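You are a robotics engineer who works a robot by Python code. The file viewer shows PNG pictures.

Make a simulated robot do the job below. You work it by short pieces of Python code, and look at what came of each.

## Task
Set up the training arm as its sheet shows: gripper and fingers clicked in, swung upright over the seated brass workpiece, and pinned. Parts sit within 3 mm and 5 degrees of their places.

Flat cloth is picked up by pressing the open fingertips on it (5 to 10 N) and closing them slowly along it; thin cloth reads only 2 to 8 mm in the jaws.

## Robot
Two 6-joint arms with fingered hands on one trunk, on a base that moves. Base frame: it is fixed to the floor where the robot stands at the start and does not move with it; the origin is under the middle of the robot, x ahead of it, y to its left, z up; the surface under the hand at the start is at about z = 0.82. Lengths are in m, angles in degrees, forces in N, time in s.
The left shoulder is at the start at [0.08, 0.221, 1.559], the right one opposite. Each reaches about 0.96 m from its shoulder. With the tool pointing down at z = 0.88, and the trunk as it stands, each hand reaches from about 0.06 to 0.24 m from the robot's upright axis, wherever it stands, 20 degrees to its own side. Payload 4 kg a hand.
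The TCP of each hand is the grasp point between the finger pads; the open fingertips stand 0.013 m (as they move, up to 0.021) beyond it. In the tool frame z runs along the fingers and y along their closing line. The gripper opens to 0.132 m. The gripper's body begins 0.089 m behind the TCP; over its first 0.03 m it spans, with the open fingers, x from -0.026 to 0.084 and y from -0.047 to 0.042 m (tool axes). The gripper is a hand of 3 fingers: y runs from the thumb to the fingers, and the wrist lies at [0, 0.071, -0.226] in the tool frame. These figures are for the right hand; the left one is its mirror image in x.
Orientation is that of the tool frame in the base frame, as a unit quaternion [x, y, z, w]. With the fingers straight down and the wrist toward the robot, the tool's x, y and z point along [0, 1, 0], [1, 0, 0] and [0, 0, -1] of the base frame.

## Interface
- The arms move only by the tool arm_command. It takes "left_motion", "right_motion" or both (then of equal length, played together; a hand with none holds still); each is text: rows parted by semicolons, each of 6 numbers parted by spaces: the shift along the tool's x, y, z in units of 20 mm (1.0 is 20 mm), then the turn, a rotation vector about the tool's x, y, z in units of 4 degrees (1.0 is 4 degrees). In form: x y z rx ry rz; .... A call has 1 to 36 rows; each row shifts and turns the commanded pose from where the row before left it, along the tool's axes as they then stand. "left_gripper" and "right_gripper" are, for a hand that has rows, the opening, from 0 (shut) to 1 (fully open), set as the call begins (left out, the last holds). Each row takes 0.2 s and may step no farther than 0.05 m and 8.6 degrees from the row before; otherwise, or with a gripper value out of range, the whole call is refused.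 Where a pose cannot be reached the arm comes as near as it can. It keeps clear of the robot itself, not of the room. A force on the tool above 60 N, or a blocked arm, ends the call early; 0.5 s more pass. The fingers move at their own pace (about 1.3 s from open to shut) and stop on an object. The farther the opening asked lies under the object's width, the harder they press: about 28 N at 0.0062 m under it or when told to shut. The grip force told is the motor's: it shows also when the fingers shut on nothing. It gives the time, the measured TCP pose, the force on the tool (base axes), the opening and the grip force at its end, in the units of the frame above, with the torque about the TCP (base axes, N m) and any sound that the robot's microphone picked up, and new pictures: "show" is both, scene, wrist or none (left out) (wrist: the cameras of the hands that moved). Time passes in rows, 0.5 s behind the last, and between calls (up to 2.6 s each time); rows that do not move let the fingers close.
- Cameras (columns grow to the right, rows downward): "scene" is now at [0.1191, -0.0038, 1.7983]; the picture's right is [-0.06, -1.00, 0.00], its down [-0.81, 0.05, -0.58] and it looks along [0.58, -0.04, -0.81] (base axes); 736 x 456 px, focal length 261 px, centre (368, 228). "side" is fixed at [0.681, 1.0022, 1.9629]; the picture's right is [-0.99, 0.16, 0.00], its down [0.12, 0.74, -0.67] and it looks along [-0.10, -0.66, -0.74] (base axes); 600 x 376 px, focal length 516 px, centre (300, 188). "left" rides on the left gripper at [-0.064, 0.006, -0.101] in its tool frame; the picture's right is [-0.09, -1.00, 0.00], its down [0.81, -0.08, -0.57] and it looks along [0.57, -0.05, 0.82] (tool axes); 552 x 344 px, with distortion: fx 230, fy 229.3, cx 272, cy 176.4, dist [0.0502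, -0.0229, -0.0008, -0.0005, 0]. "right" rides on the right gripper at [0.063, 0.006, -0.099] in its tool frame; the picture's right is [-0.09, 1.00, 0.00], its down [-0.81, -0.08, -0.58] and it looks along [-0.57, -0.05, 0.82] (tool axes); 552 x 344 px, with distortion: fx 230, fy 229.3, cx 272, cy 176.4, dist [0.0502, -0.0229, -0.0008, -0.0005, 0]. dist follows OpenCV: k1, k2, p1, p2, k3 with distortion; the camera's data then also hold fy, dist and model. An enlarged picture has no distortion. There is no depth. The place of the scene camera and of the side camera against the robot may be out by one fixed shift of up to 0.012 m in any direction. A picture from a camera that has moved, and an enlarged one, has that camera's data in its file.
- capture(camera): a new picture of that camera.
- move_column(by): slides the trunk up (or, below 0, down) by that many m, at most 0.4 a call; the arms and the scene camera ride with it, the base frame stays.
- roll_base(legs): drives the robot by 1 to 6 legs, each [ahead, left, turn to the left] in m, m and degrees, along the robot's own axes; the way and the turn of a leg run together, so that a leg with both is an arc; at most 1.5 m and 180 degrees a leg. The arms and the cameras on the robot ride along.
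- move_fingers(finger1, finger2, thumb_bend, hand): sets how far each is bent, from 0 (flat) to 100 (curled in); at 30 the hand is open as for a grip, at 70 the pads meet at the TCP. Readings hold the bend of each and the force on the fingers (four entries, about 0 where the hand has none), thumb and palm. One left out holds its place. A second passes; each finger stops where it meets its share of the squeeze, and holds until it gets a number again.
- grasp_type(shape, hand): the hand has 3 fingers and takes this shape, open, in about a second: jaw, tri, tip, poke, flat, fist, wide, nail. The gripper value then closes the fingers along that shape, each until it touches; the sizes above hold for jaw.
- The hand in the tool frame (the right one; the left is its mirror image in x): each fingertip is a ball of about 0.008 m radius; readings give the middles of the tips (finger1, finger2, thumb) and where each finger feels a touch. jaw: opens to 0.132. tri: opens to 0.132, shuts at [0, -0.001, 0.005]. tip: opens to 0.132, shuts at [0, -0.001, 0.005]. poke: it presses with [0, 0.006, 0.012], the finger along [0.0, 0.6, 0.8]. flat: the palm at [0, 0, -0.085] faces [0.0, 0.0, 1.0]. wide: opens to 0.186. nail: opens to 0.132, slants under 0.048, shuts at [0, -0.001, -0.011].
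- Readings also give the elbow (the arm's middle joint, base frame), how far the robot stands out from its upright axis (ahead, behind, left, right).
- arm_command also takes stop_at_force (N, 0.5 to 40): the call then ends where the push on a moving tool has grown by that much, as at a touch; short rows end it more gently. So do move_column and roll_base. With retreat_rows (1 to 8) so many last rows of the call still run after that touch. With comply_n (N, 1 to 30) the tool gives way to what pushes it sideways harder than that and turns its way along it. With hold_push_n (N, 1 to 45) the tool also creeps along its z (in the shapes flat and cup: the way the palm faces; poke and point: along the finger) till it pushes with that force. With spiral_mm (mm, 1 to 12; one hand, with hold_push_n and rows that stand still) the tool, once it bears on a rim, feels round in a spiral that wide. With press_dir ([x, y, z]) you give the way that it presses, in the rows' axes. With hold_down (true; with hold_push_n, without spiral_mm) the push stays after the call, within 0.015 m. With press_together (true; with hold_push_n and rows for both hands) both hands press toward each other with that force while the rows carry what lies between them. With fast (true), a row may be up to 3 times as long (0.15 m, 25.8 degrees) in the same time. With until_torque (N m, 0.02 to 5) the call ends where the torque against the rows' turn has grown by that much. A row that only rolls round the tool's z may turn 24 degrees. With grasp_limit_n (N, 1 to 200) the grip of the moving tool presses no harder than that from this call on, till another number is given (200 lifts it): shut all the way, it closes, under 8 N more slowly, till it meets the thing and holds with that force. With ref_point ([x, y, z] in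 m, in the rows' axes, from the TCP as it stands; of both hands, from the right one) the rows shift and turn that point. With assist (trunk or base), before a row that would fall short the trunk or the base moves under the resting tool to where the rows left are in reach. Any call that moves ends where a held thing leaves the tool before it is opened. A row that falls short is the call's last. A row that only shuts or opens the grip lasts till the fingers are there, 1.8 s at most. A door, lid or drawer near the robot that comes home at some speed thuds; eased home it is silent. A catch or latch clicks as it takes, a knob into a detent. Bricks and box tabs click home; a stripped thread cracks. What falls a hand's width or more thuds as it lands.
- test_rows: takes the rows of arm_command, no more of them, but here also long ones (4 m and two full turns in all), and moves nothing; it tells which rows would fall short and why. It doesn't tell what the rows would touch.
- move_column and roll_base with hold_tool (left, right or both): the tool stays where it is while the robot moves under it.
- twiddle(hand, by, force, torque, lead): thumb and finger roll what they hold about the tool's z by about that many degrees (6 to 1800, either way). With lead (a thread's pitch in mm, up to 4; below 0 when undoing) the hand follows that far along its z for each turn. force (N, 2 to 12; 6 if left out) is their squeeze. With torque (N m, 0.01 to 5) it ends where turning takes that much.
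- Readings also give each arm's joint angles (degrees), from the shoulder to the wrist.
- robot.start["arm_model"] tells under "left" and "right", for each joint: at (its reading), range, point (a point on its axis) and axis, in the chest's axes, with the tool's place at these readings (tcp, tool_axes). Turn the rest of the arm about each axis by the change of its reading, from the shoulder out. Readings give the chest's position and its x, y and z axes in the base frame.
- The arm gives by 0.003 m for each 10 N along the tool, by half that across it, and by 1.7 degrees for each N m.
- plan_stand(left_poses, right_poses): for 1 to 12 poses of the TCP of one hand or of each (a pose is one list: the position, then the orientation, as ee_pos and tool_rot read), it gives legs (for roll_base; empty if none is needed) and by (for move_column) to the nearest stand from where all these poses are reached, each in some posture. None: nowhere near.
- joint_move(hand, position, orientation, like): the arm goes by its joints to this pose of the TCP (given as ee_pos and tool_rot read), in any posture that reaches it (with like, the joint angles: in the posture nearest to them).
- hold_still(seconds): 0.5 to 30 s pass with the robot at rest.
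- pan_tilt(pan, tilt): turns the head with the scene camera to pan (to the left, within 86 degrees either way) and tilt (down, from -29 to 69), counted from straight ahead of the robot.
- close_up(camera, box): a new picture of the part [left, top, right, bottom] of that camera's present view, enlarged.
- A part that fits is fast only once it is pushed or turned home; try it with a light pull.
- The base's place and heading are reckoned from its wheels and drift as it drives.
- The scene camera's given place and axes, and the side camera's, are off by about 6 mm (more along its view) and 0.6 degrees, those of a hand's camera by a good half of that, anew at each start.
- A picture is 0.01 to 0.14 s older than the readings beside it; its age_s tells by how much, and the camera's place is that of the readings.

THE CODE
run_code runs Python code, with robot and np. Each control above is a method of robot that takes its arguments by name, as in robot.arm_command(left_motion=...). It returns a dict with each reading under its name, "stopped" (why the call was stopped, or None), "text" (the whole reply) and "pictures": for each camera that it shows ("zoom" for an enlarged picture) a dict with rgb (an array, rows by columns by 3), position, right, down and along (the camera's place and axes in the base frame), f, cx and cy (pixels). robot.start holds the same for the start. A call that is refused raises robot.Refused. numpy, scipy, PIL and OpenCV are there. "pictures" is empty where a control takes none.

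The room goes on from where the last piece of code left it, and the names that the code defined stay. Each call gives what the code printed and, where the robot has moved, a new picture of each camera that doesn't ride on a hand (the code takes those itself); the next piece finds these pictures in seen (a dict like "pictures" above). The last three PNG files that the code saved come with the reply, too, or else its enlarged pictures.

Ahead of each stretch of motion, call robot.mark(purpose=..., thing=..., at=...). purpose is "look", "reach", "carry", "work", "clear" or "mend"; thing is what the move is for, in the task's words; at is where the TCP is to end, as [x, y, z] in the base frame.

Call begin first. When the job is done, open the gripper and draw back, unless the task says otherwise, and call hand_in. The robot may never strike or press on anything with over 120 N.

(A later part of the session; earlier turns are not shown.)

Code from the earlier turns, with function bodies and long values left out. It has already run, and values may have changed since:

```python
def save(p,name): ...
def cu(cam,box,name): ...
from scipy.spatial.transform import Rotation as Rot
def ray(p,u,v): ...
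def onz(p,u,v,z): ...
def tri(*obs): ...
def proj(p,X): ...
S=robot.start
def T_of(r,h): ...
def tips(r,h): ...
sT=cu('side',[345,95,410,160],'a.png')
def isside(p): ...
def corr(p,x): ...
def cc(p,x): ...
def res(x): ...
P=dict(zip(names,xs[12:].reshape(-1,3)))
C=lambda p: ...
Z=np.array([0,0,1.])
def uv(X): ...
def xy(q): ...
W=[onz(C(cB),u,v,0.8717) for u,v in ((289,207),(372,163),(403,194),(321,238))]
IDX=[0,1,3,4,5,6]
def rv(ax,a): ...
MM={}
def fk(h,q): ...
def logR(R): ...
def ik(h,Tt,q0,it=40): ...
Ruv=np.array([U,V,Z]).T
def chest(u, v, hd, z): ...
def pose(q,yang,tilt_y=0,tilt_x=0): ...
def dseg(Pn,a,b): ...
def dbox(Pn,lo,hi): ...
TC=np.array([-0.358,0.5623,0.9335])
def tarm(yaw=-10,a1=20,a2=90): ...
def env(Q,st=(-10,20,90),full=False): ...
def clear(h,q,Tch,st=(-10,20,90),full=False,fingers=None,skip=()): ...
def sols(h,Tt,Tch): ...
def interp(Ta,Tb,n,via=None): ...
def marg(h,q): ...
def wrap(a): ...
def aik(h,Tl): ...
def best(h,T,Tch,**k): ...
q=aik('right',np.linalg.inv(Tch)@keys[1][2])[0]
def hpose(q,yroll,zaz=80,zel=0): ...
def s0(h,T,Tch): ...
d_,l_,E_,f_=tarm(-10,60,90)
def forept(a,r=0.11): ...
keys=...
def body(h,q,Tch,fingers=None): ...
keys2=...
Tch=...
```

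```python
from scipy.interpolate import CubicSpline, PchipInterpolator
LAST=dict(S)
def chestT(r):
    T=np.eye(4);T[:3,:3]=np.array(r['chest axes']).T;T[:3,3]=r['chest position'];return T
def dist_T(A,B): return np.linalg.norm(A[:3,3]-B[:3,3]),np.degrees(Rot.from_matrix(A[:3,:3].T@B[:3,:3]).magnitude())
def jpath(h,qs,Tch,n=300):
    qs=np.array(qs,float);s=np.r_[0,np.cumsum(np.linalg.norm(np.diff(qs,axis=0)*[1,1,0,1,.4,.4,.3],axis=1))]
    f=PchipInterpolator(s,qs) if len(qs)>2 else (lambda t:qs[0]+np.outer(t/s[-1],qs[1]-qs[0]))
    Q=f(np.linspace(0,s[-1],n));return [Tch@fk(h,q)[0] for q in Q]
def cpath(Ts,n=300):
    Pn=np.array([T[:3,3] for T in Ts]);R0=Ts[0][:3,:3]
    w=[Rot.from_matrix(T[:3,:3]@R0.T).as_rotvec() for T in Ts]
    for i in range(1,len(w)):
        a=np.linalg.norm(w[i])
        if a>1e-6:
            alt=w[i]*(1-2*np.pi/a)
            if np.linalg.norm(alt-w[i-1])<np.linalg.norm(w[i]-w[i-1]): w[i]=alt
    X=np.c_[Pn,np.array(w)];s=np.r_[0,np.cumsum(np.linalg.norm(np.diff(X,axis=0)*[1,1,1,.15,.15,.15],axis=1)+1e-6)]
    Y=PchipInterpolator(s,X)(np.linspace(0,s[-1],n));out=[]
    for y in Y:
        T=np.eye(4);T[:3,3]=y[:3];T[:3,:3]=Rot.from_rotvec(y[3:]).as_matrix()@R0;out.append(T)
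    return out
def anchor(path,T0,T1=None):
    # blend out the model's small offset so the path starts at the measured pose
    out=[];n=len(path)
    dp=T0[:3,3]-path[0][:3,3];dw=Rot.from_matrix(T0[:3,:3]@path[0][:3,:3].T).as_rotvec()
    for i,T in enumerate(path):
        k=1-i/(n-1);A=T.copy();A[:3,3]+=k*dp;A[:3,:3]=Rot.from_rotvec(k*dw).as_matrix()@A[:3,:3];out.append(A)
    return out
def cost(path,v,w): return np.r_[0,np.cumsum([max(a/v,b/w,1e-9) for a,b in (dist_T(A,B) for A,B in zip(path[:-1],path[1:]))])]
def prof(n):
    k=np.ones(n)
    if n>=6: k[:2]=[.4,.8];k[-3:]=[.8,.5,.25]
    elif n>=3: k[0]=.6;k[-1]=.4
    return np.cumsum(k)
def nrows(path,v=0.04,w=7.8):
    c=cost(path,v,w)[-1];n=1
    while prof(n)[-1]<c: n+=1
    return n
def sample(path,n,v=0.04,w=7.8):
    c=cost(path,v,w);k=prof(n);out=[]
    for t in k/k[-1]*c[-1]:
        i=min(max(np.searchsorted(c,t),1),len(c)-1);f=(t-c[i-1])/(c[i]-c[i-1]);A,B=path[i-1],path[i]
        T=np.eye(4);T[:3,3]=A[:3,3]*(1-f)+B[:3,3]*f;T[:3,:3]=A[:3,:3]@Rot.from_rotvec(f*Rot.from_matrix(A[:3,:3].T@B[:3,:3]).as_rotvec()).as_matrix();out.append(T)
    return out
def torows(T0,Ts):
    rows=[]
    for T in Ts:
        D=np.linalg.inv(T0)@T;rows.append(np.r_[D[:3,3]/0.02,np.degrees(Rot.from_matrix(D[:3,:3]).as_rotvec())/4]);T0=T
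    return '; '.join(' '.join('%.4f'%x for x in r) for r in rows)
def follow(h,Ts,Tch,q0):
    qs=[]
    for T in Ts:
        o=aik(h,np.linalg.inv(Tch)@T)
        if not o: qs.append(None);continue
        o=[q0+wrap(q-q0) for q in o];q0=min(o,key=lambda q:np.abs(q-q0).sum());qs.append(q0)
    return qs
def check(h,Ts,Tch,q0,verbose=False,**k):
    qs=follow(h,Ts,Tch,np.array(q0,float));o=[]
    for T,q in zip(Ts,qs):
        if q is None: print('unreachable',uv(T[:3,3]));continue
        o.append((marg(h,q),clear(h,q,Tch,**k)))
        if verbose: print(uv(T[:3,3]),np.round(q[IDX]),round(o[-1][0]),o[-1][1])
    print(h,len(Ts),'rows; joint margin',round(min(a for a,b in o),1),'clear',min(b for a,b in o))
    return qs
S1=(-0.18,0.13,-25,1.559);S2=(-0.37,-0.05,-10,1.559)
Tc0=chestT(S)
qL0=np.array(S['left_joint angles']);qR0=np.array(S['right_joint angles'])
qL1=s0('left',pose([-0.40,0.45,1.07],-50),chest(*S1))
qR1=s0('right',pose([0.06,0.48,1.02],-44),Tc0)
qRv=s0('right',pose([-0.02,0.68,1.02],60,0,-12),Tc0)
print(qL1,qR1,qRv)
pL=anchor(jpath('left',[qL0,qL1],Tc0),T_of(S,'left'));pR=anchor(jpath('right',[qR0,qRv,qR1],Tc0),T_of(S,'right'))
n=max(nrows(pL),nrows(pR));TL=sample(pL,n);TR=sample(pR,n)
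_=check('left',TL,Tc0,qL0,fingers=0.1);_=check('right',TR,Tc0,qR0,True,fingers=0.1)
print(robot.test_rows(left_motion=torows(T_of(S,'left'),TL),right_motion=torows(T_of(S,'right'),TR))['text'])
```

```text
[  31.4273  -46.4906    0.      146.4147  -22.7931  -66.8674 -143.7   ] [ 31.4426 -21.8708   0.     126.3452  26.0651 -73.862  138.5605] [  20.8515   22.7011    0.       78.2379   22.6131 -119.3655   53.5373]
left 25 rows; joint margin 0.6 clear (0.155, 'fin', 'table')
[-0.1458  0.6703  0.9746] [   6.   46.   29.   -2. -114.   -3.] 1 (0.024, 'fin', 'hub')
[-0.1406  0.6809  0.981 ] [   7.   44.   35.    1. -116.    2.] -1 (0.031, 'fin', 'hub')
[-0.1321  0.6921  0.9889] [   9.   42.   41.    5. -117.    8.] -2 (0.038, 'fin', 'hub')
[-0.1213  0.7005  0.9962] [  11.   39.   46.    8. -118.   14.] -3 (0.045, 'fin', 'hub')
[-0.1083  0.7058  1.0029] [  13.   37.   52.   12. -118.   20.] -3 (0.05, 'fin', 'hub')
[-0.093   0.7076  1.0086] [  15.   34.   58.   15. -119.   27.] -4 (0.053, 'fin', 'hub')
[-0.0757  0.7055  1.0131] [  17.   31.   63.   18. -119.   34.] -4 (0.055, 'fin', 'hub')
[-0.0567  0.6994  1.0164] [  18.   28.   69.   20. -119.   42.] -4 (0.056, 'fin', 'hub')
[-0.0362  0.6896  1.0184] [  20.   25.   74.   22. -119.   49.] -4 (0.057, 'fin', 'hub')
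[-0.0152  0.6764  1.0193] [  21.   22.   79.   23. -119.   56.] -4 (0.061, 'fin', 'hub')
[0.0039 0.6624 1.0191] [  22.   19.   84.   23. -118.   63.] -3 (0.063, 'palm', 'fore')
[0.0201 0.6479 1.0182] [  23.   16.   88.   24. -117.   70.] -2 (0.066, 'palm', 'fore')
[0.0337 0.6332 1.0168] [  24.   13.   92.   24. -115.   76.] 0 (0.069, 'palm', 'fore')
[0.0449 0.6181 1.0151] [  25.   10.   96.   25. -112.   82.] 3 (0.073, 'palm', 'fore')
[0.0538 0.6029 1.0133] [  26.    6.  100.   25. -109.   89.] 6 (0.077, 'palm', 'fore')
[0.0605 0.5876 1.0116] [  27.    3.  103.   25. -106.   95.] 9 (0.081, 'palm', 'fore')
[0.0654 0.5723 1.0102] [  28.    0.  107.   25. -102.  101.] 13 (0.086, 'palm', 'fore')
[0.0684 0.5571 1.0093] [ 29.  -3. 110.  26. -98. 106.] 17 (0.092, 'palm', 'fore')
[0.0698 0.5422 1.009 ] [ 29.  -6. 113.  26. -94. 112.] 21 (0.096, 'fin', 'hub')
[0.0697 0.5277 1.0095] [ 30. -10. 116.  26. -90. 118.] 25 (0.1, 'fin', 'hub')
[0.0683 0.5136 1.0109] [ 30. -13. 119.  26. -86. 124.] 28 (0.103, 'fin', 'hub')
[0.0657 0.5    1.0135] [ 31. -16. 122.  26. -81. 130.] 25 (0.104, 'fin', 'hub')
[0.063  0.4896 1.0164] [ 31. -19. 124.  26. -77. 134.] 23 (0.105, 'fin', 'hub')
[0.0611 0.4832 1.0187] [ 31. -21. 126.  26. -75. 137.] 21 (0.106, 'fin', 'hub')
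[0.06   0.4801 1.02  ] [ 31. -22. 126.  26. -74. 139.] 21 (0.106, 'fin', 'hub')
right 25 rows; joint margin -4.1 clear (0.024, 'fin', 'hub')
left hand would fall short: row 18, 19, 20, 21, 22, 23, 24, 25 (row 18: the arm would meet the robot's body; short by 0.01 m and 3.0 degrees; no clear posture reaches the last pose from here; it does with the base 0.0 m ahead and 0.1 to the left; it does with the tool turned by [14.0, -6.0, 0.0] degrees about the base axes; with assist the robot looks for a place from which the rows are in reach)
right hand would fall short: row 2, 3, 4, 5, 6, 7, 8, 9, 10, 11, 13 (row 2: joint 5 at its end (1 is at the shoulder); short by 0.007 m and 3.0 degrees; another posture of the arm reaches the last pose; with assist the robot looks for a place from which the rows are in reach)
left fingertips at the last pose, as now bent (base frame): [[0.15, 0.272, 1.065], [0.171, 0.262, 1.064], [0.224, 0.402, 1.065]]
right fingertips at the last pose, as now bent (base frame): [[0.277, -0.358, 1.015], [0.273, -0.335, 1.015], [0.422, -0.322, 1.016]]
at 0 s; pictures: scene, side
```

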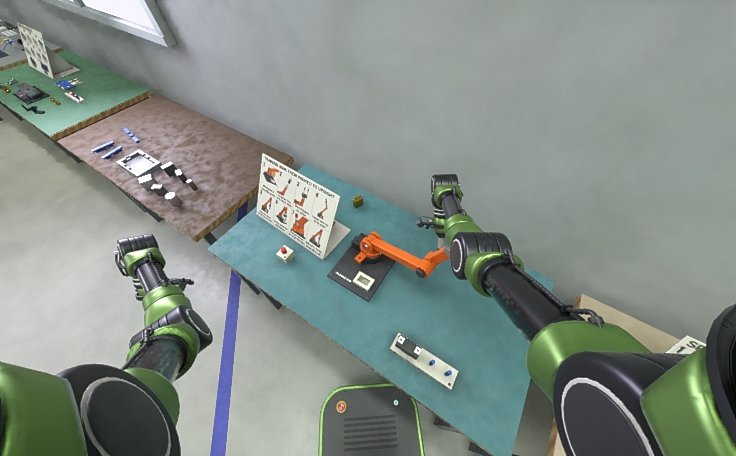

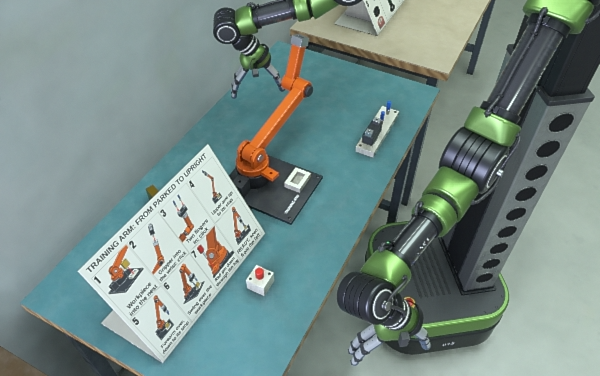

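```python
import re
def probe(h,qs,n=30):
    r=LAST;p=anchor(jpath(h,[np.array(r[h+'_joint angles'])]+list(qs),chestT(r),100),T_of(r,h));Ts=sample(p,n)
    t=robot.test_rows(**{h+'_motion':torows(T_of(r,h),Ts)})['text'].split('\n')[0]
    q=follow(h,Ts,chestT(r),np.array(r[h+'_joint angles']))
    m=re.search(r'\(row (\d+): ([^;]*)',t)
    return (m.group(2),np.round(q[int(m.group(1))-1][IDX])) if m else 'ok'
for j1 in (-20,0,10,20,30,45):
    qa=np.array([j1,0,0,100,-25,-65,-120.]);qb=np.array([j1,-60,0,135,-25,-50,-130.])
    o=probe('left',[qa,qb]);print(j1,o, fk('left',np.insert(o[1],2,0))[1][3] if o!='ok' else '')
```

```text
-20 ok 
0 ok 
10 ok 
20 ("the arm would meet the robot's body", array([  20.,  -29.,  120.,  -25.,  -54., -128.])) [-0.0635  0.169  -0.3463]
30 ("the arm would meet the robot's body", array([  30.,  -30.,  121.,  -25.,  -54., -128.])) [-0.0578  0.1425 -0.3437]
45 ("the arm would meet the robot's body", array([  45.,  -28.,  120.,  -25.,  -54., -127.])) [-0.0247  0.119  -0.3488]
at 0 s; pictures: scene, side
```

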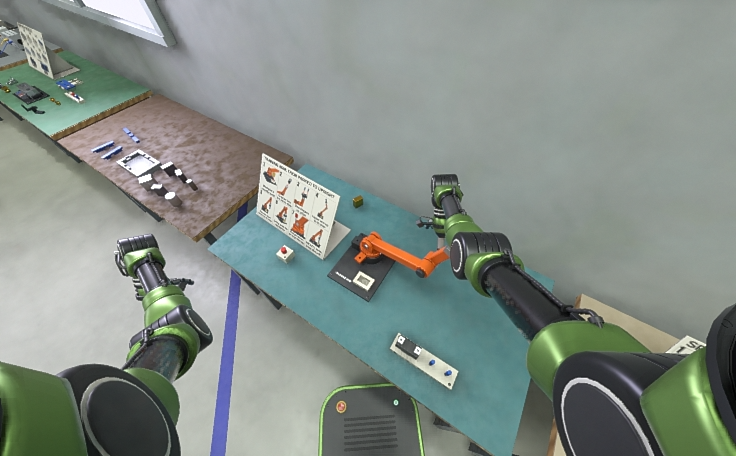

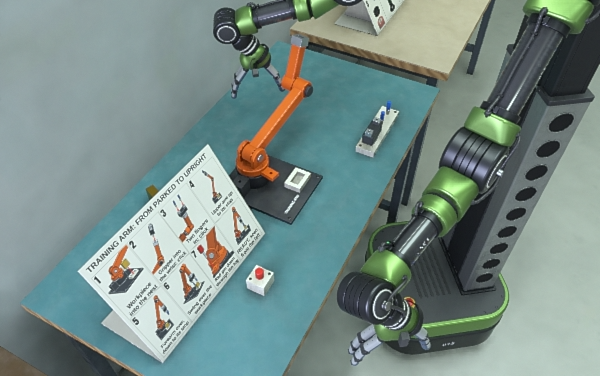

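```python
S1=(-0.17,0.14,-18,1.559)
qL1=s0('left',pose([-0.37,0.575,1.06],-45),chest(*S1));print(qL1)
qRv=np.array([22,20,0,76,24,-108,56.])
qR1=s0('right',pose([0.06,0.49,1.02],-44),Tc0);print(qR1)
pL=anchor(jpath('left',[qL0,qL1],Tc0),T_of(S,'left'));pR=anchor(jpath('right',[qR0,qRv,qR1],Tc0),T_of(S,'right'))
n=max(nrows(pL),nrows(pR));TL=sample(pL,n);TR=sample(pR,n)
_=check('left',TL,Tc0,qL0,fingers=0.1);_=check('right',TR,Tc0,qR0,True,fingers=0.1)
print(robot.test_rows(left_motion=torows(T_of(S,'left'),TL),right_motion=torows(T_of(S,'right'),TR))['text'])
def leg(x0,y0,h0,x1,y1,h1):
    th=np.radians(h1-h0);d=rv(Z,np.radians(-h0))@[x1-x0,y1-y0,0]
    Vm=np.array([[np.sin(th),-(1-np.cos(th))],[1-np.cos(th),np.sin(th)]])/th
    return list(np.linalg.solve(Vm,d[:2]))+[h1-h0]
def arc(x0,y0,h0,lg,t):
    th=np.radians(lg[2])*t+1e-9;Vm=np.array([[np.sin(th),-(1-np.cos(th))],[1-np.cos(th),np.sin(th)]])/th
    d=rv(Z,np.radians(h0))@np.r_[Vm@np.array(lg[:2])*t,0];q=uv([x0+d[0],y0+d[1],0]);return (q[0],q[1],h0+lg[2]*t+36.4,1.559)
b=S['robot x, y, heading'];t1=xy([S1[0],S1[1],0]);lg=leg(*b,t1[0],t1[1],S1[2]-36.4);print(lg)
for t in np.linspace(0,1,11):
    st=arc(*b,lg,t);print(np.round(st,3),clear('left',qL1,chest(*st),fingers=0.06),clear('right',qR1,chest(*st),fingers=0.06))
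Tch=chest(*S1)
way=[pose([-0.563,0.764,0.856],-21),pose([-0.555,0.762,0.93],-21),pose([-0.43,0.72,1.02],-40),pose([-0.33,0.57,1.045],-65),pose([-0.312,0.45,0.99],-86),pose([-0.316,0.438,0.92],-90)]
p=cpath(way);_=check('left',sample(p,nrows(p)),Tch,s0('left',way[0],Tch),True,fingers=0.023)
```

```text
[  10.0865  -19.9641    0.      131.5945  -30.9334  -85.6976 -132.0281]
[ 31.6437 -20.2347   0.     125.1863  26.1062 -74.376  138.597 ]
left 25 rows; joint margin 0.6 clear (0.147, 'fin', 'table')
[-0.145   0.6692  0.9715] [   6.   46.   29.   -2. -114.   -3.] 1 (0.023, 'fin', 'hub')
[-0.1386  0.678   0.9721] [   7.   44.   34.    1. -114.    1.] 1 (0.029, 'fin', 'hub')
[-0.1296  0.6876  0.9731] [   9.   41.   39.    5. -114.    7.] 1 (0.035, 'fin', 'hub')
[-0.1194  0.6955  0.9743] [  11.   39.   44.    8. -114.   13.] 1 (0.04, 'fin', 'hub')
[-0.108   0.7015  0.9757] [  13.   36.   49.   12. -113.   19.] 2 (0.045, 'fin', 'hub')
[-0.0953  0.7053  0.9771] [  15.   34.   53.   15. -113.   25.] 2 (0.049, 'fin', 'hub')
[-0.0814  0.7067  0.9784] [  16.   31.   58.   18. -112.   32.] 3 (0.052, 'fin', 'hub')
[-0.0663  0.7056  0.9796] [  18.   28.   63.   20. -111.   38.] 4 (0.055, 'fin', 'hub')
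[-0.0501  0.7017  0.9805] [  20.   25.   67.   22. -110.   45.] 5 (0.057, 'fin', 'hub')
[-0.0329  0.6951  0.9811] [  21.   22.   72.   23. -109.   51.] 6 (0.06, 'fin', 'hub')
[-0.0149  0.6859  0.9815] [  22.   20.   77.   24. -107.   58.] 8 (0.063, 'fin', 'hub')
[0.0021 0.6747 0.9819] [  23.   17.   81.   24. -106.   65.] 9 (0.067, 'fin', 'hub')
[0.0173 0.6621 0.9824] [  24.   14.   85.   25. -104.   71.] 11 (0.07, 'palm', 'fore')
[0.0307 0.6481 0.9831] [  25.   11.   89.   25. -102.   78.] 13 (0.073, 'palm', 'fore')
[0.0421 0.633  0.9841] [  26.    8.   93.   25. -100.   84.] 15 (0.076, 'palm', 'fore')
[0.0515 0.617  0.9854] [ 27.   4.  97.  25. -98.  90.] 17 (0.08, 'palm', 'fore')
[0.0589 0.6004 0.9872] [ 28.   1. 101.  26. -95.  97.] 20 (0.085, 'palm', 'fore')
[0.0642 0.5833 0.9895] [ 29.  -2. 105.  26. -92. 103.] 23 (0.089, 'fin', 'hub')
[0.0676 0.566  0.9926] [ 29.  -5. 109.  26. -89. 109.] 26 (0.092, 'fin', 'hub')
[0.069  0.5487 0.9965] [ 30.  -8. 112.  26. -86. 116.] 29 (0.096, 'fin', 'hub')
[0.0685 0.5316 1.0014] [ 31. -12. 116.  26. -83. 122.] 31 (0.101, 'fin', 'hub')
[0.0664 0.5149 1.0076] [ 31. -15. 120.  26. -80. 129.] 27 (0.103, 'fin', 'hub')
[0.0635 0.5019 1.0135] [ 31. -18. 123.  26. -77. 134.] 24 (0.104, 'fin', 'hub')
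[0.0613 0.494  1.0178] [ 32. -19. 124.  26. -75. 137.] 23 (0.104, 'fin', 'hub')
[0.06   0.4901 1.02  ] [ 32. -20. 125.  26. -74. 139.] 22 (0.104, 'fin', 'hub')
right 25 rows; joint margin 0.8 clear (0.023, 'fin', 'hub')
every row is in reach
left fingertips at the last pose, as now bent (base frame): [[0.303, 0.264, 1.054], [0.324, 0.253, 1.054], [0.381, 0.391, 1.055]]
right fingertips at the last pose, as now bent (base frame): [[0.285, -0.364, 1.015], [0.281, -0.34, 1.015], [0.43, -0.327, 1.016]]
[np.float64(0.17542611881245987), np.float64(0.15271185444765623), -54.5]
[ 0.002 -0.003 36.5    1.559] (0.248, 'fin', 'table') (0.118, 'fin', 'hub')
[-0.02   0.003 31.05   1.559] (0.231, 'fin', 'table') (0.144, 'fin', 'hub')
[-0.042  0.011 25.6    1.559] (0.224, 'fin', 'table') (0.17, 'fin', 'hub')
[-0.063  0.021 20.15   1.559] (0.223, 'fin', 'table') (0.184, 'fin', 'table')
[-0.083  0.034 14.7    1.559] (0.223, 'fin', 'table') (0.184, 'fin', 'table')
[-0.101  0.048  9.25   1.559] (0.176, 'fin', 'sheet') (0.184, 'fin', 'table')
[-0.118  0.063  3.8    1.559] (0.13, 'fin', 'sheet') (0.184, 'fin', 'table')
[-0.134  0.081 -1.65   1.559] (0.089, 'fin', 'sheet') (0.184, 'fin', 'table')
[-0.148  0.099 -7.1    1.559] (0.063, 'fin', 'sheet') (0.184, 'fin', 'table')
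[ -0.16    0.119 -12.55    1.559] (0.069, 'fin', 'sheet') (0.184, 'fin', 'table')
[ -0.17    0.14  -18.      1.559] (0.078, 'fin', 'upper') (0.184, 'fin', 'table')
[-0.5627  0.7639  0.8711] [  36.   18.   59.  -38.  -55. -112.] 57 (0.033, 'fa', 'sheet')
[-0.56    0.7633  0.9013] [  35.   16.   67.  -36.  -60. -117.] 55 (0.045, 'fa', 'sheet')
[-0.552   0.7615  0.9381] [  35.   14.   76.  -34.  -66. -120.] 49 (0.063, 'fa', 'sheet')
[-0.5272  0.7581  0.9661] [  32.   11.   84.  -32.  -71. -124.] 44 (0.077, 'palm', 'wall')
[-0.4962  0.7524  0.987 ] [  29.    9.   90.  -31.  -74. -127.] 41 (0.078, 'cam', 'sheet')
[-0.4639  0.7427  1.0042] [  25.    6.   97.  -30.  -76. -130.] 39 (0.074, 'cam', 'sheet')
[-0.434   0.7247  1.0181] [  22.    2.  103.  -29.  -78. -134.] 37 (0.072, 'cam', 'sheet')
[-0.4122  0.6953  1.0274] [  19.   -3.  110.  -27.  -78. -137.] 35 (0.066, 'cam', 'sheet')
[-0.391   0.6647  1.0344] [  17.   -8.  117.  -26.  -79. -140.] 30 (0.07, 'cam', 'sheet')
[-0.3701  0.6336  1.0398] [  13.  -13.  122.  -25.  -78. -141.] 25 (0.067, 'fin', 'turret')
[-0.3497  0.602   1.0435] [   9.  -18.  127.  -25.  -78. -142.] 20 (0.061, 'fin', 'turret')
[-0.3299  0.5698  1.045 ] [   4.  -23.  131.  -24.  -76. -142.] 16 (0.056, 'fin', 'upper')
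[-0.3173  0.5347  1.0393] [   0.  -29.  134.  -24.  -73. -143.] 13 (0.051, 'fin', 'upper')
[-0.312   0.4994  1.0269] [  -4.  -36.  135.  -23.  -67. -142.] 12 (0.048, 'fin', 'upper')
[-0.3107  0.4665  1.0084] [  -7.  -42.  135.  -24.  -60. -141.] 12 (0.054, 'fin', 'upper')
[-0.313   0.4459  0.9779] [  -8.  -45.  131.  -23.  -52. -142.] 16 (0.06, 'fin', 'upper')
[-0.3147  0.4402  0.9483] [  -8.  -45.  126.  -24.  -46. -142.] 21 (0.052, 'fin', 'upper')
[-0.3156  0.4384  0.9294] [  -7.  -45.  122.  -24.  -43. -142.] 21 (0.049, 'fin', 'turret')
[-0.316  0.438  0.92 ] [  -7.  -44.  120.  -24.  -42. -142.] 22 (0.046, 'fin', 'turret')
left 19 rows; joint margin 11.6 clear (0.033, 'fa', 'sheet')
at 0 s; pictures: scene, side
```

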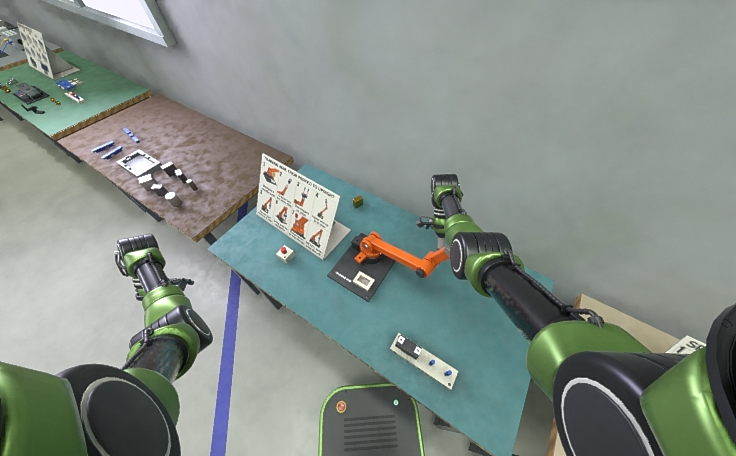

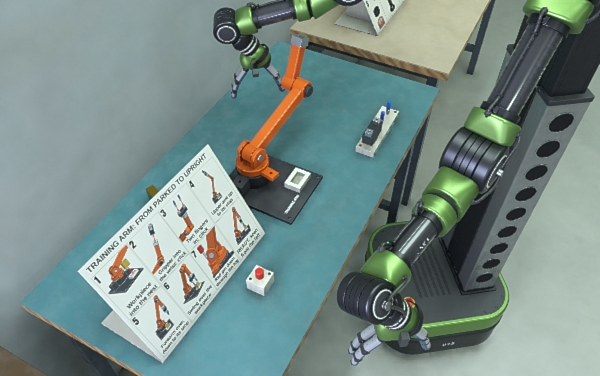

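```python
def act(fn='arm_command',quiet=False,**k):
    global LAST
    r=getattr(robot,fn)(**k);LAST=r
    if not quiet:
        print('t',r['time'],'stopped:',r['stopped'])
        for h in ('left','right'):
            if fn!='arm_command' or h+'_motion' in k:
                print(' ',h,'uv',uv(r[h+'_ee_pos']),'F',r[h+'_contact_force'],'M',r[h+'_ft_torque'],'open',r[h+'_opening'],'grip',r[h+'_finger_force'],'q',r[h+'_joint angles'])
        ex=[l for l in r['text'].split('\n') if not re.match(r'(left_|right_|time|trunk|robot x|stands|chest|head)',l)]
        if ex: print(' ',ex)
    return r
robot.mark(purpose='reach',thing='brass workpiece',at=list(TL[-1][:3,3]))
r=act(left_motion=torows(T_of(S,'left'),TL),right_motion=torows(T_of(S,'right'),TR),left_gripper=0.42,right_gripper=0.46,show='both')
print(dist_T(T_of(r,'left'),TL[-1]),dist_T(T_of(r,'right'),TR[-1]),r['chest position'],r['robot x, y, heading'])
R1=r
save(r['pictures']['right'],'a.png')
cK=cu('scene',[405,215,485,290],'b.png')
```

```text
t 5.5 stopped: None
  left uv [-0.467   0.0861  1.0574] F [0.1, 0.2, -0.1] M [-0.02, -0.01, -0.03] open 0.0557 grip 0.1 q [10.1, -20.0, 0.0, 131.7, -30.8, -85.8, -132.1]
  right uv [0.0617 0.4894 1.0196] F [0.0, 0.5, 0.9] M [0.0, -0.04, 0.0] open 0.0604 grip 0.0 q [32.3, -20.6, 0.0, 125.3, 26.5, -74.3, 137.8]
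  ["left joints allow a turn about the tool's z of: [30.0, -40.0]", "right joints allow a turn about the tool's z of: [20.0, -60.0]"]
(np.float64(0.0012277753491324705), np.float64(0.07830513445674726)) (np.float64(0.001875828917444608), np.float64(0.2450427927788538)) [0.0003, 0.001, 1.5605] [-0.0038, -0.0, 0.1]
at 6 s; pictures: scene, side, a.png, b.png
```

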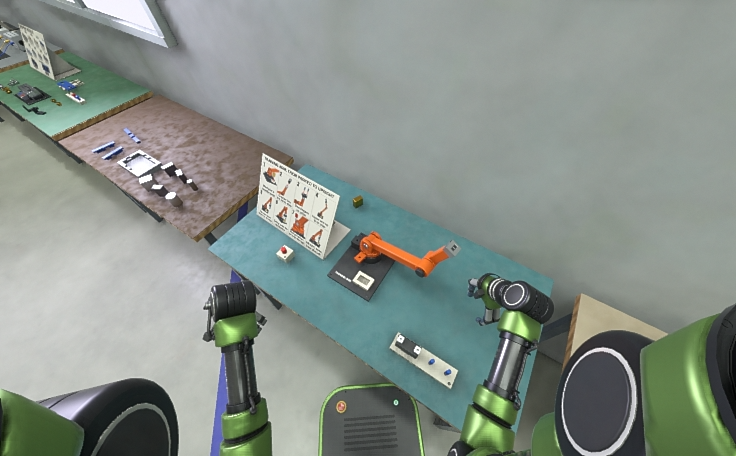

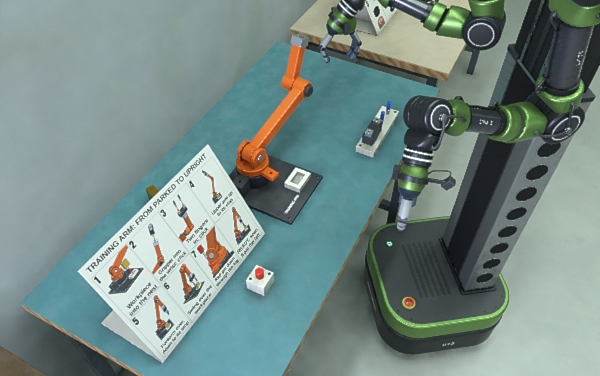

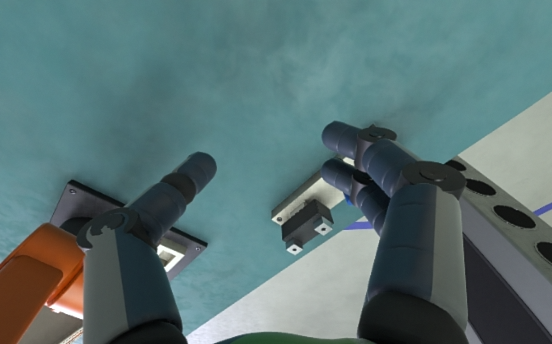

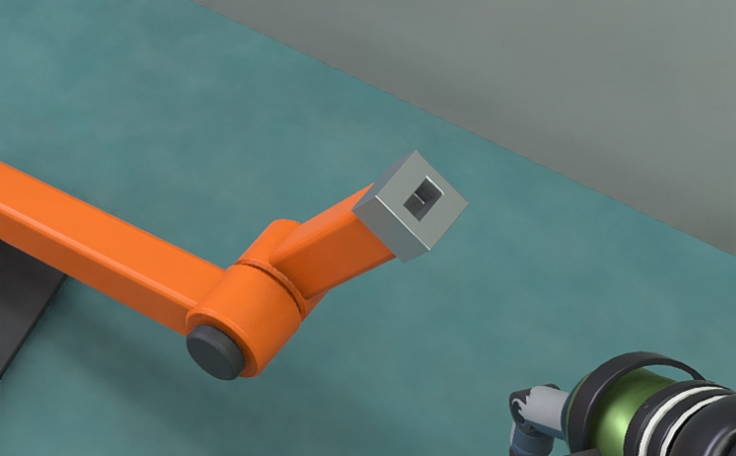

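```python
cK=cu('scene',[410,218,490,282],'a.png')
sK2=cu('side',[265,20,365,82],'b.png')
rT=cu('right',[255,155,375,265],'c.png')
print({k:v for k,v in cK.items() if k!='rgb'});print({k:v for k,v in rT.items() if k!='rgb'})
```

```text
{'position': array([ 0.1143, -0.0053,  1.7986]), 'right': array([-0.0641, -0.9979,  0.0001]), 'down': array([-0.8086,  0.0519, -0.586 ]), 'along': array([ 0.5848, -0.0376, -0.8103]), 'f': 1860.8, 'cx': -216.2, 'cy': 71.2, 'age_s': 0.026}
{'position': array([ 0.3631, -0.402 ,  1.1187]), 'right': array([-0.997 , -0.0766, -0.004 ]), 'down': array([-0.0651,  0.8168,  0.5734]), 'along': array([-0.0407,  0.5719, -0.8193]), 'f': 726.3, 'cx': 141.4, 'cy': 67.7, 'age_s': 0.05}
at 6 s; pictures: a.png, b.png, c.png
```

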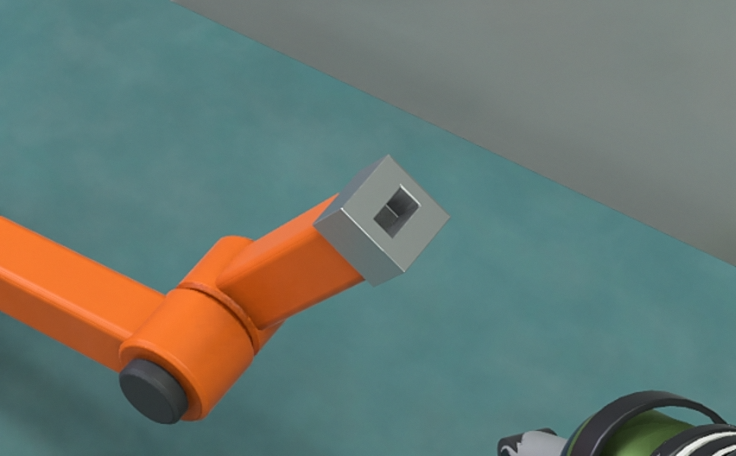

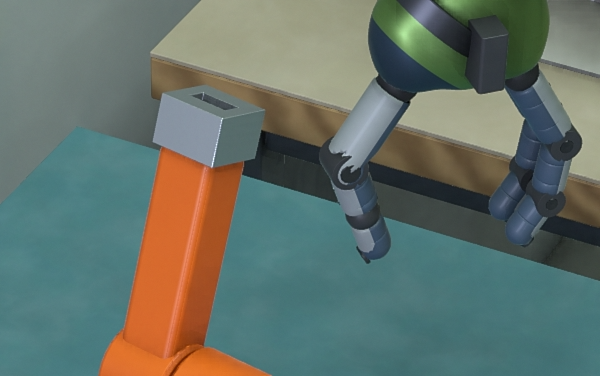

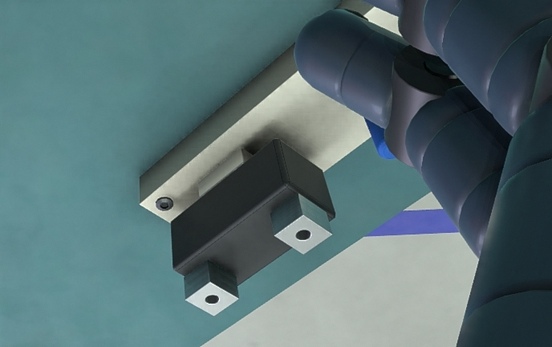

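```python
def isside(p): return abs(p['position'][1]-1.0022)<1e-3
K=[tri((C(cK),*a),(C(sK2),*b)) for a,b in (((389,154),(164,93)),((451,216),(207,85)),((404,272),(265,110)),((342,208),(222,118)),((401,184),(191,95)),((420,205),(204,92)),((392,238),(237,106)),((373,218),(224,109)),((314,224),(213,167)),((375,286),(256,158)))]
for x,e in K: print(uv(x),e)
KK=np.array([uv(x) for x,e in K]);print('centre',KK[:4].mean(0),KK[4:8].mean(0))
for i in range(4):
    d=KK[(i+1)%4]-KK[i];e=KK[4+(i+1)%4]-KK[4+i];print(np.linalg.norm(d),np.degrees(np.arctan2(d[1],d[0])),np.linalg.norm(e),np.degrees(np.arctan2(e[1],e[0])))
print('hand cam',proj(rT,P['gh1']),(212,299),proj(rT,P['gh2']),(303,234),proj(rT,P['tr1']),(139,205))
print('tips side',[proj(C(sK2),x) for x in tips(R1,'right')],'tips hand',[proj(rT,x) for x in tips(R1,'right')])
print('body corners',[uv(tri((C(sT),*a),(rT,*b))[0]) for a,b in (((253,209),(212,299)),((296,142),(303,234)),((175,297),(139,205)))])
```

```text
[-0.0862  0.5753  1.1543] [0.0003, 0.0003]
[-0.0537  0.5697  1.1421] [0.0003, 0.0003]
[-0.0598  0.5352  1.1419] [0.0007, 0.0007]
[-0.0921  0.5412  1.154 ] [0.0006, 0.0006]
[-0.0766  0.5664  1.1507] [0.0001, 0.0001]
[-0.0663  0.5646  1.1468] [0.0004, 0.0004]
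[-0.0699  0.5446  1.1466] [0.001, 0.001]
[-0.0799  0.5464  1.1503] [0.0008, 0.0008]
[-0.0996  0.5424  1.1322] [0.0001, 0.0001]
[-0.0672  0.5365  1.1201] [0.0, 0.0]
centre [-0.0729  0.5553  1.1481] [-0.0732  0.5555  1.1486]
0.03512297146961901 -9.709853660115698 0.011153209161680784 -10.145257860732222
0.03509440697494555 -100.08532079059178 0.020323053374237253 -100.22483414959967
0.03497719963216972 169.42634234157114 0.010782946402262657 169.51905062746633
0.03459905487390915 80.1746615214121 0.020269685634154773 80.55576296764131
hand cam [219.3031 311.5174] (212, 299) [314.7681 246.5487] (303, 234) [143.0976 211.2146] (139, 205)
tips side [array([507.2664, 206.7767]), array([523.4688, 232.7503]), array([377.8612, 245.6878])] tips hand [array([391.3378, -71.5463]), array([372.7172,  58.3967]), array([-80.2297,  38.4773])]
body corners [array([-0.0864,  0.3171,  0.9005]), array([-0.0278,  0.3175,  0.9007]), array([-0.1074,  0.3463,  0.8423])]
at 6 s; pictures: none, as the robot has not moved
```

```python
b=LAST['robot x, y, heading'];lg=leg(*b,t1[0],t1[1],S1[2]-36.4)
robot.mark(purpose='reach',thing='brass workpiece',at=list(xy([-0.37,0.575,1.06])))
r=act('roll_base',legs=[[float(x) for x in lg]])
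print(r['robot x, y, heading'],t1,S1[2]-36.4,r['chest position'],r['head pan, tilt'])
R2=r
r=robot.capture(camera='left');wl=r['pictures']['left'];save(wl,'a.png')
```

```text
t 8.5 stopped: None
  left uv [-0.3888  0.5685  1.0585] F [0.0, 1.1, -0.6] M [0.0, -0.05, -0.01] open 0.0557 grip 0.0 q [10.1, -20.0, 0.0, 131.7, -30.7, -85.9, -132.1]
  right uv [0.2524 0.3939 1.02  ] F [-0.1, 0.1, -1.7] M [-0.02, -0.04, 0.04] open 0.0604 grip 0.0 q [32.3, -20.6, 0.0, 125.4, 26.5, -74.2, 137.7]
[0.2173, 0.0504, -52.8] [0.2136 0.0538 0.    ] -54.4 [0.2206, 0.0521, 1.5605] [-3.7, 54.1]
at 8 s; pictures: scene, side, a.png
```

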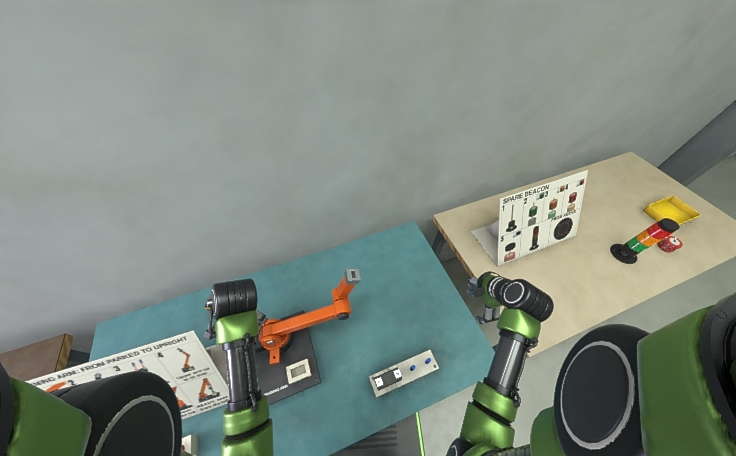

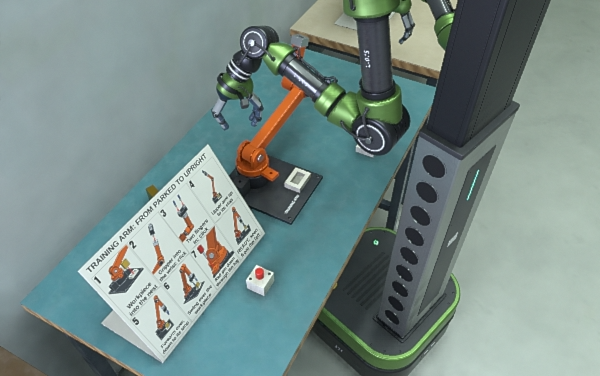

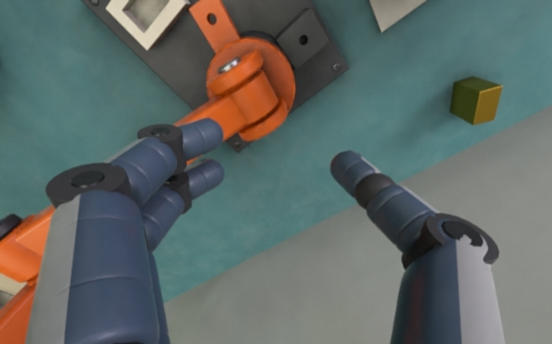

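```python
c2A=cu('scene',[240,325,340,405],'a.png')
c2T=cu('scene',[355,338,455,408],'b.png')
c2K=cu('scene',[310,258,390,330],'c.png')
```

```text
at 8 s; pictures: a.png, b.png, c.png
```

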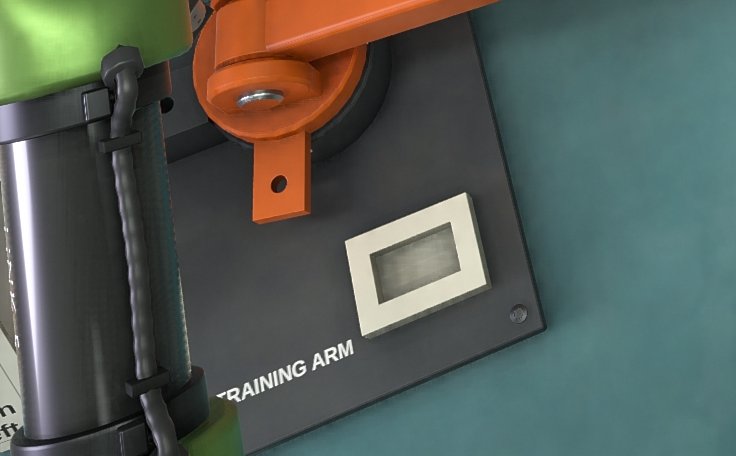

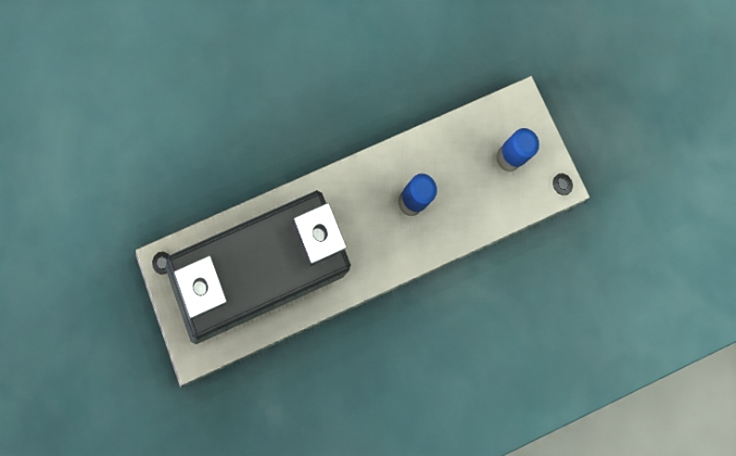

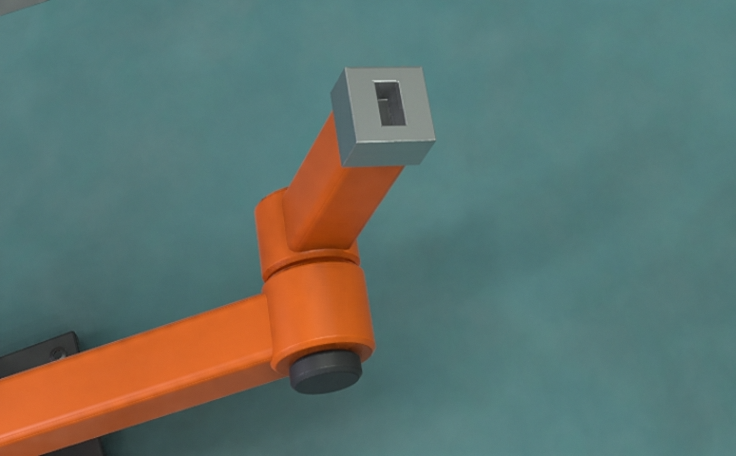

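```python
l2A=cu('left',[70,0,360,170],'a.png')
l2W=cu('left',[425,60,530,140],'b.png')
s2L=cu('side',[195,75,295,140],'c.png')
for n in ('screwA','screwB','lughole','blockhole','nest1','nest2','nest3','nest4','sbolt'): print(n,proj(C(c2A),P[n]),proj(l2A,P[n]))
for n in ('tr1','tr2','tr3','tr4','trs','gh1','gh2','f1','f2'): print(n,proj(C(c2T),P[n]))
print([proj(C(c2K),x) for x,e in K[:4]],proj(C(c2K),P['ecap']))
print([proj(l2W,w) for w in W]);print([proj(C(s2L),x) for x in tips(R2,'left')])
print({k:v for k,v in s2L.items() if k!='rgb'})
```

```text
screwA [197.6513 442.7076] [ 249.8095 -259.9585]
screwB [516.6816 314.9328] [50.2767 29.0809]
lughole [279.9394 179.3557] [264.4041  67.8518]
blockhole [168.3082  97.8876] [433.8913 105.3823]
nest1 [345.8911 236.9238] [217.8501  37.85  ]
nest2 [466.9249 192.5923] [143.9088 119.3366]
nest3 [484.8764 284.0301] [71.6919 44.8541]
nest4 [360.4931 332.7069] [143.7103 -53.4857]
sbolt [261.9514  96.1867] [291.4759 150.1937]
tr1 [134.6046 258.1953]
tr2 [178.0894 397.411 ]
tr3 [592.6142 215.5111]
tr4 [535.5974  93.1972]
trs [565.5204 202.9976]
gh1 [198.8609 298.0626]
gh2 [320.0955 246.7842]
f1 [424.344  204.1514]
f2 [527.7966 160.3257]
[array([354.9582,  71.0346]), array([431.7388,  71.7764]), array([443.9925, 145.6922]), array([365.4355, 145.1728])] [330.4161 380.3314]
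[array([332.9517, 163.2362]), array([300.7854, 303.6415]), array([217.7201, 324.8633]), array([242.1097, 190.6376])]
[array([353.1291, 299.5158]), array([339.2988, 266.969 ]), array([189.1124, 316.9781])]
{'position': array([0.6811, 1.0022, 1.9629]), 'right': array([-0.9879,  0.1551,  0.    ]), 'down': array([ 0.1155,  0.7359, -0.6672]), 'along': array([-0.1034, -0.6591, -0.7449]), 'f': 2987.9, 'cx': 618.2, 'cy': 653.7, 'age_s': 0.031}
at 8 s; pictures: a.png, b.png, c.png
```

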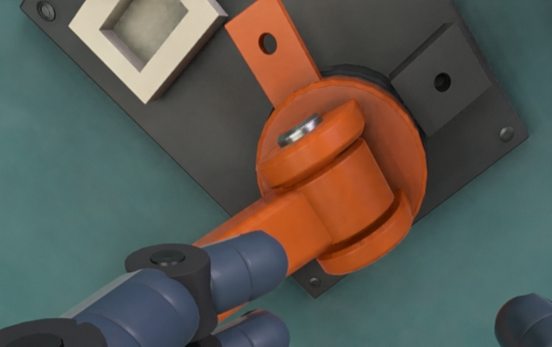

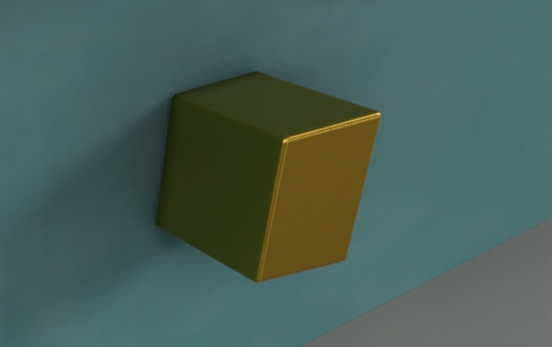

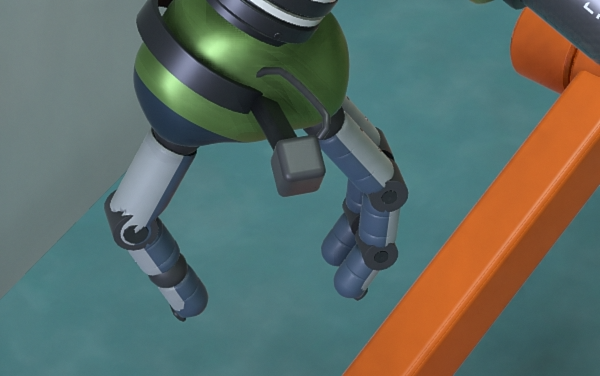

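```python
l2F=cu('left',[150,100,390,220],'a.png')
r2F=cu('right',[160,100,400,220],'b.png')
print([proj(l2F,x) for x in tips(R2,'left')],[0.008*l2F['f']/np.linalg.norm(x-l2F['position']) for x in tips(R2,'left')])
print([proj(r2F,x) for x in tips(R2,'right')],[0.008*r2F['f']/np.linalg.norm(x-r2F['position']) for x in tips(R2,'right')])
print(R2['left_fingertips'],R2['right_fingertips'])
s2S=cu('side',[70,135,270,370],'c.png')
```

```text
[array([124.5754, 106.8365]), array([131.9928, 198.9955]), array([443.712 , 184.9604])] [np.float64(35.3942310350946), np.float64(32.09504303962895), np.float64(32.810788383966866)]
[array([437.6934, 107.2546]), array([424.2515, 203.2007]), array([ 89.7261, 188.2903])] [np.float64(35.803192230595286), np.float64(32.566694177518116), np.float64(33.430277272686965)]
[[-0.012, 0.0349, 0.0049], [0.0122, 0.035, 0.0055], [0.0004, -0.0379, 0.0044]] [[0.0121, 0.0383, 0.0048], [-0.0122, 0.0376, 0.0049], [-0.0003, -0.039, 0.0039]]
at 8 s; pictures: a.png, b.png, c.png
```

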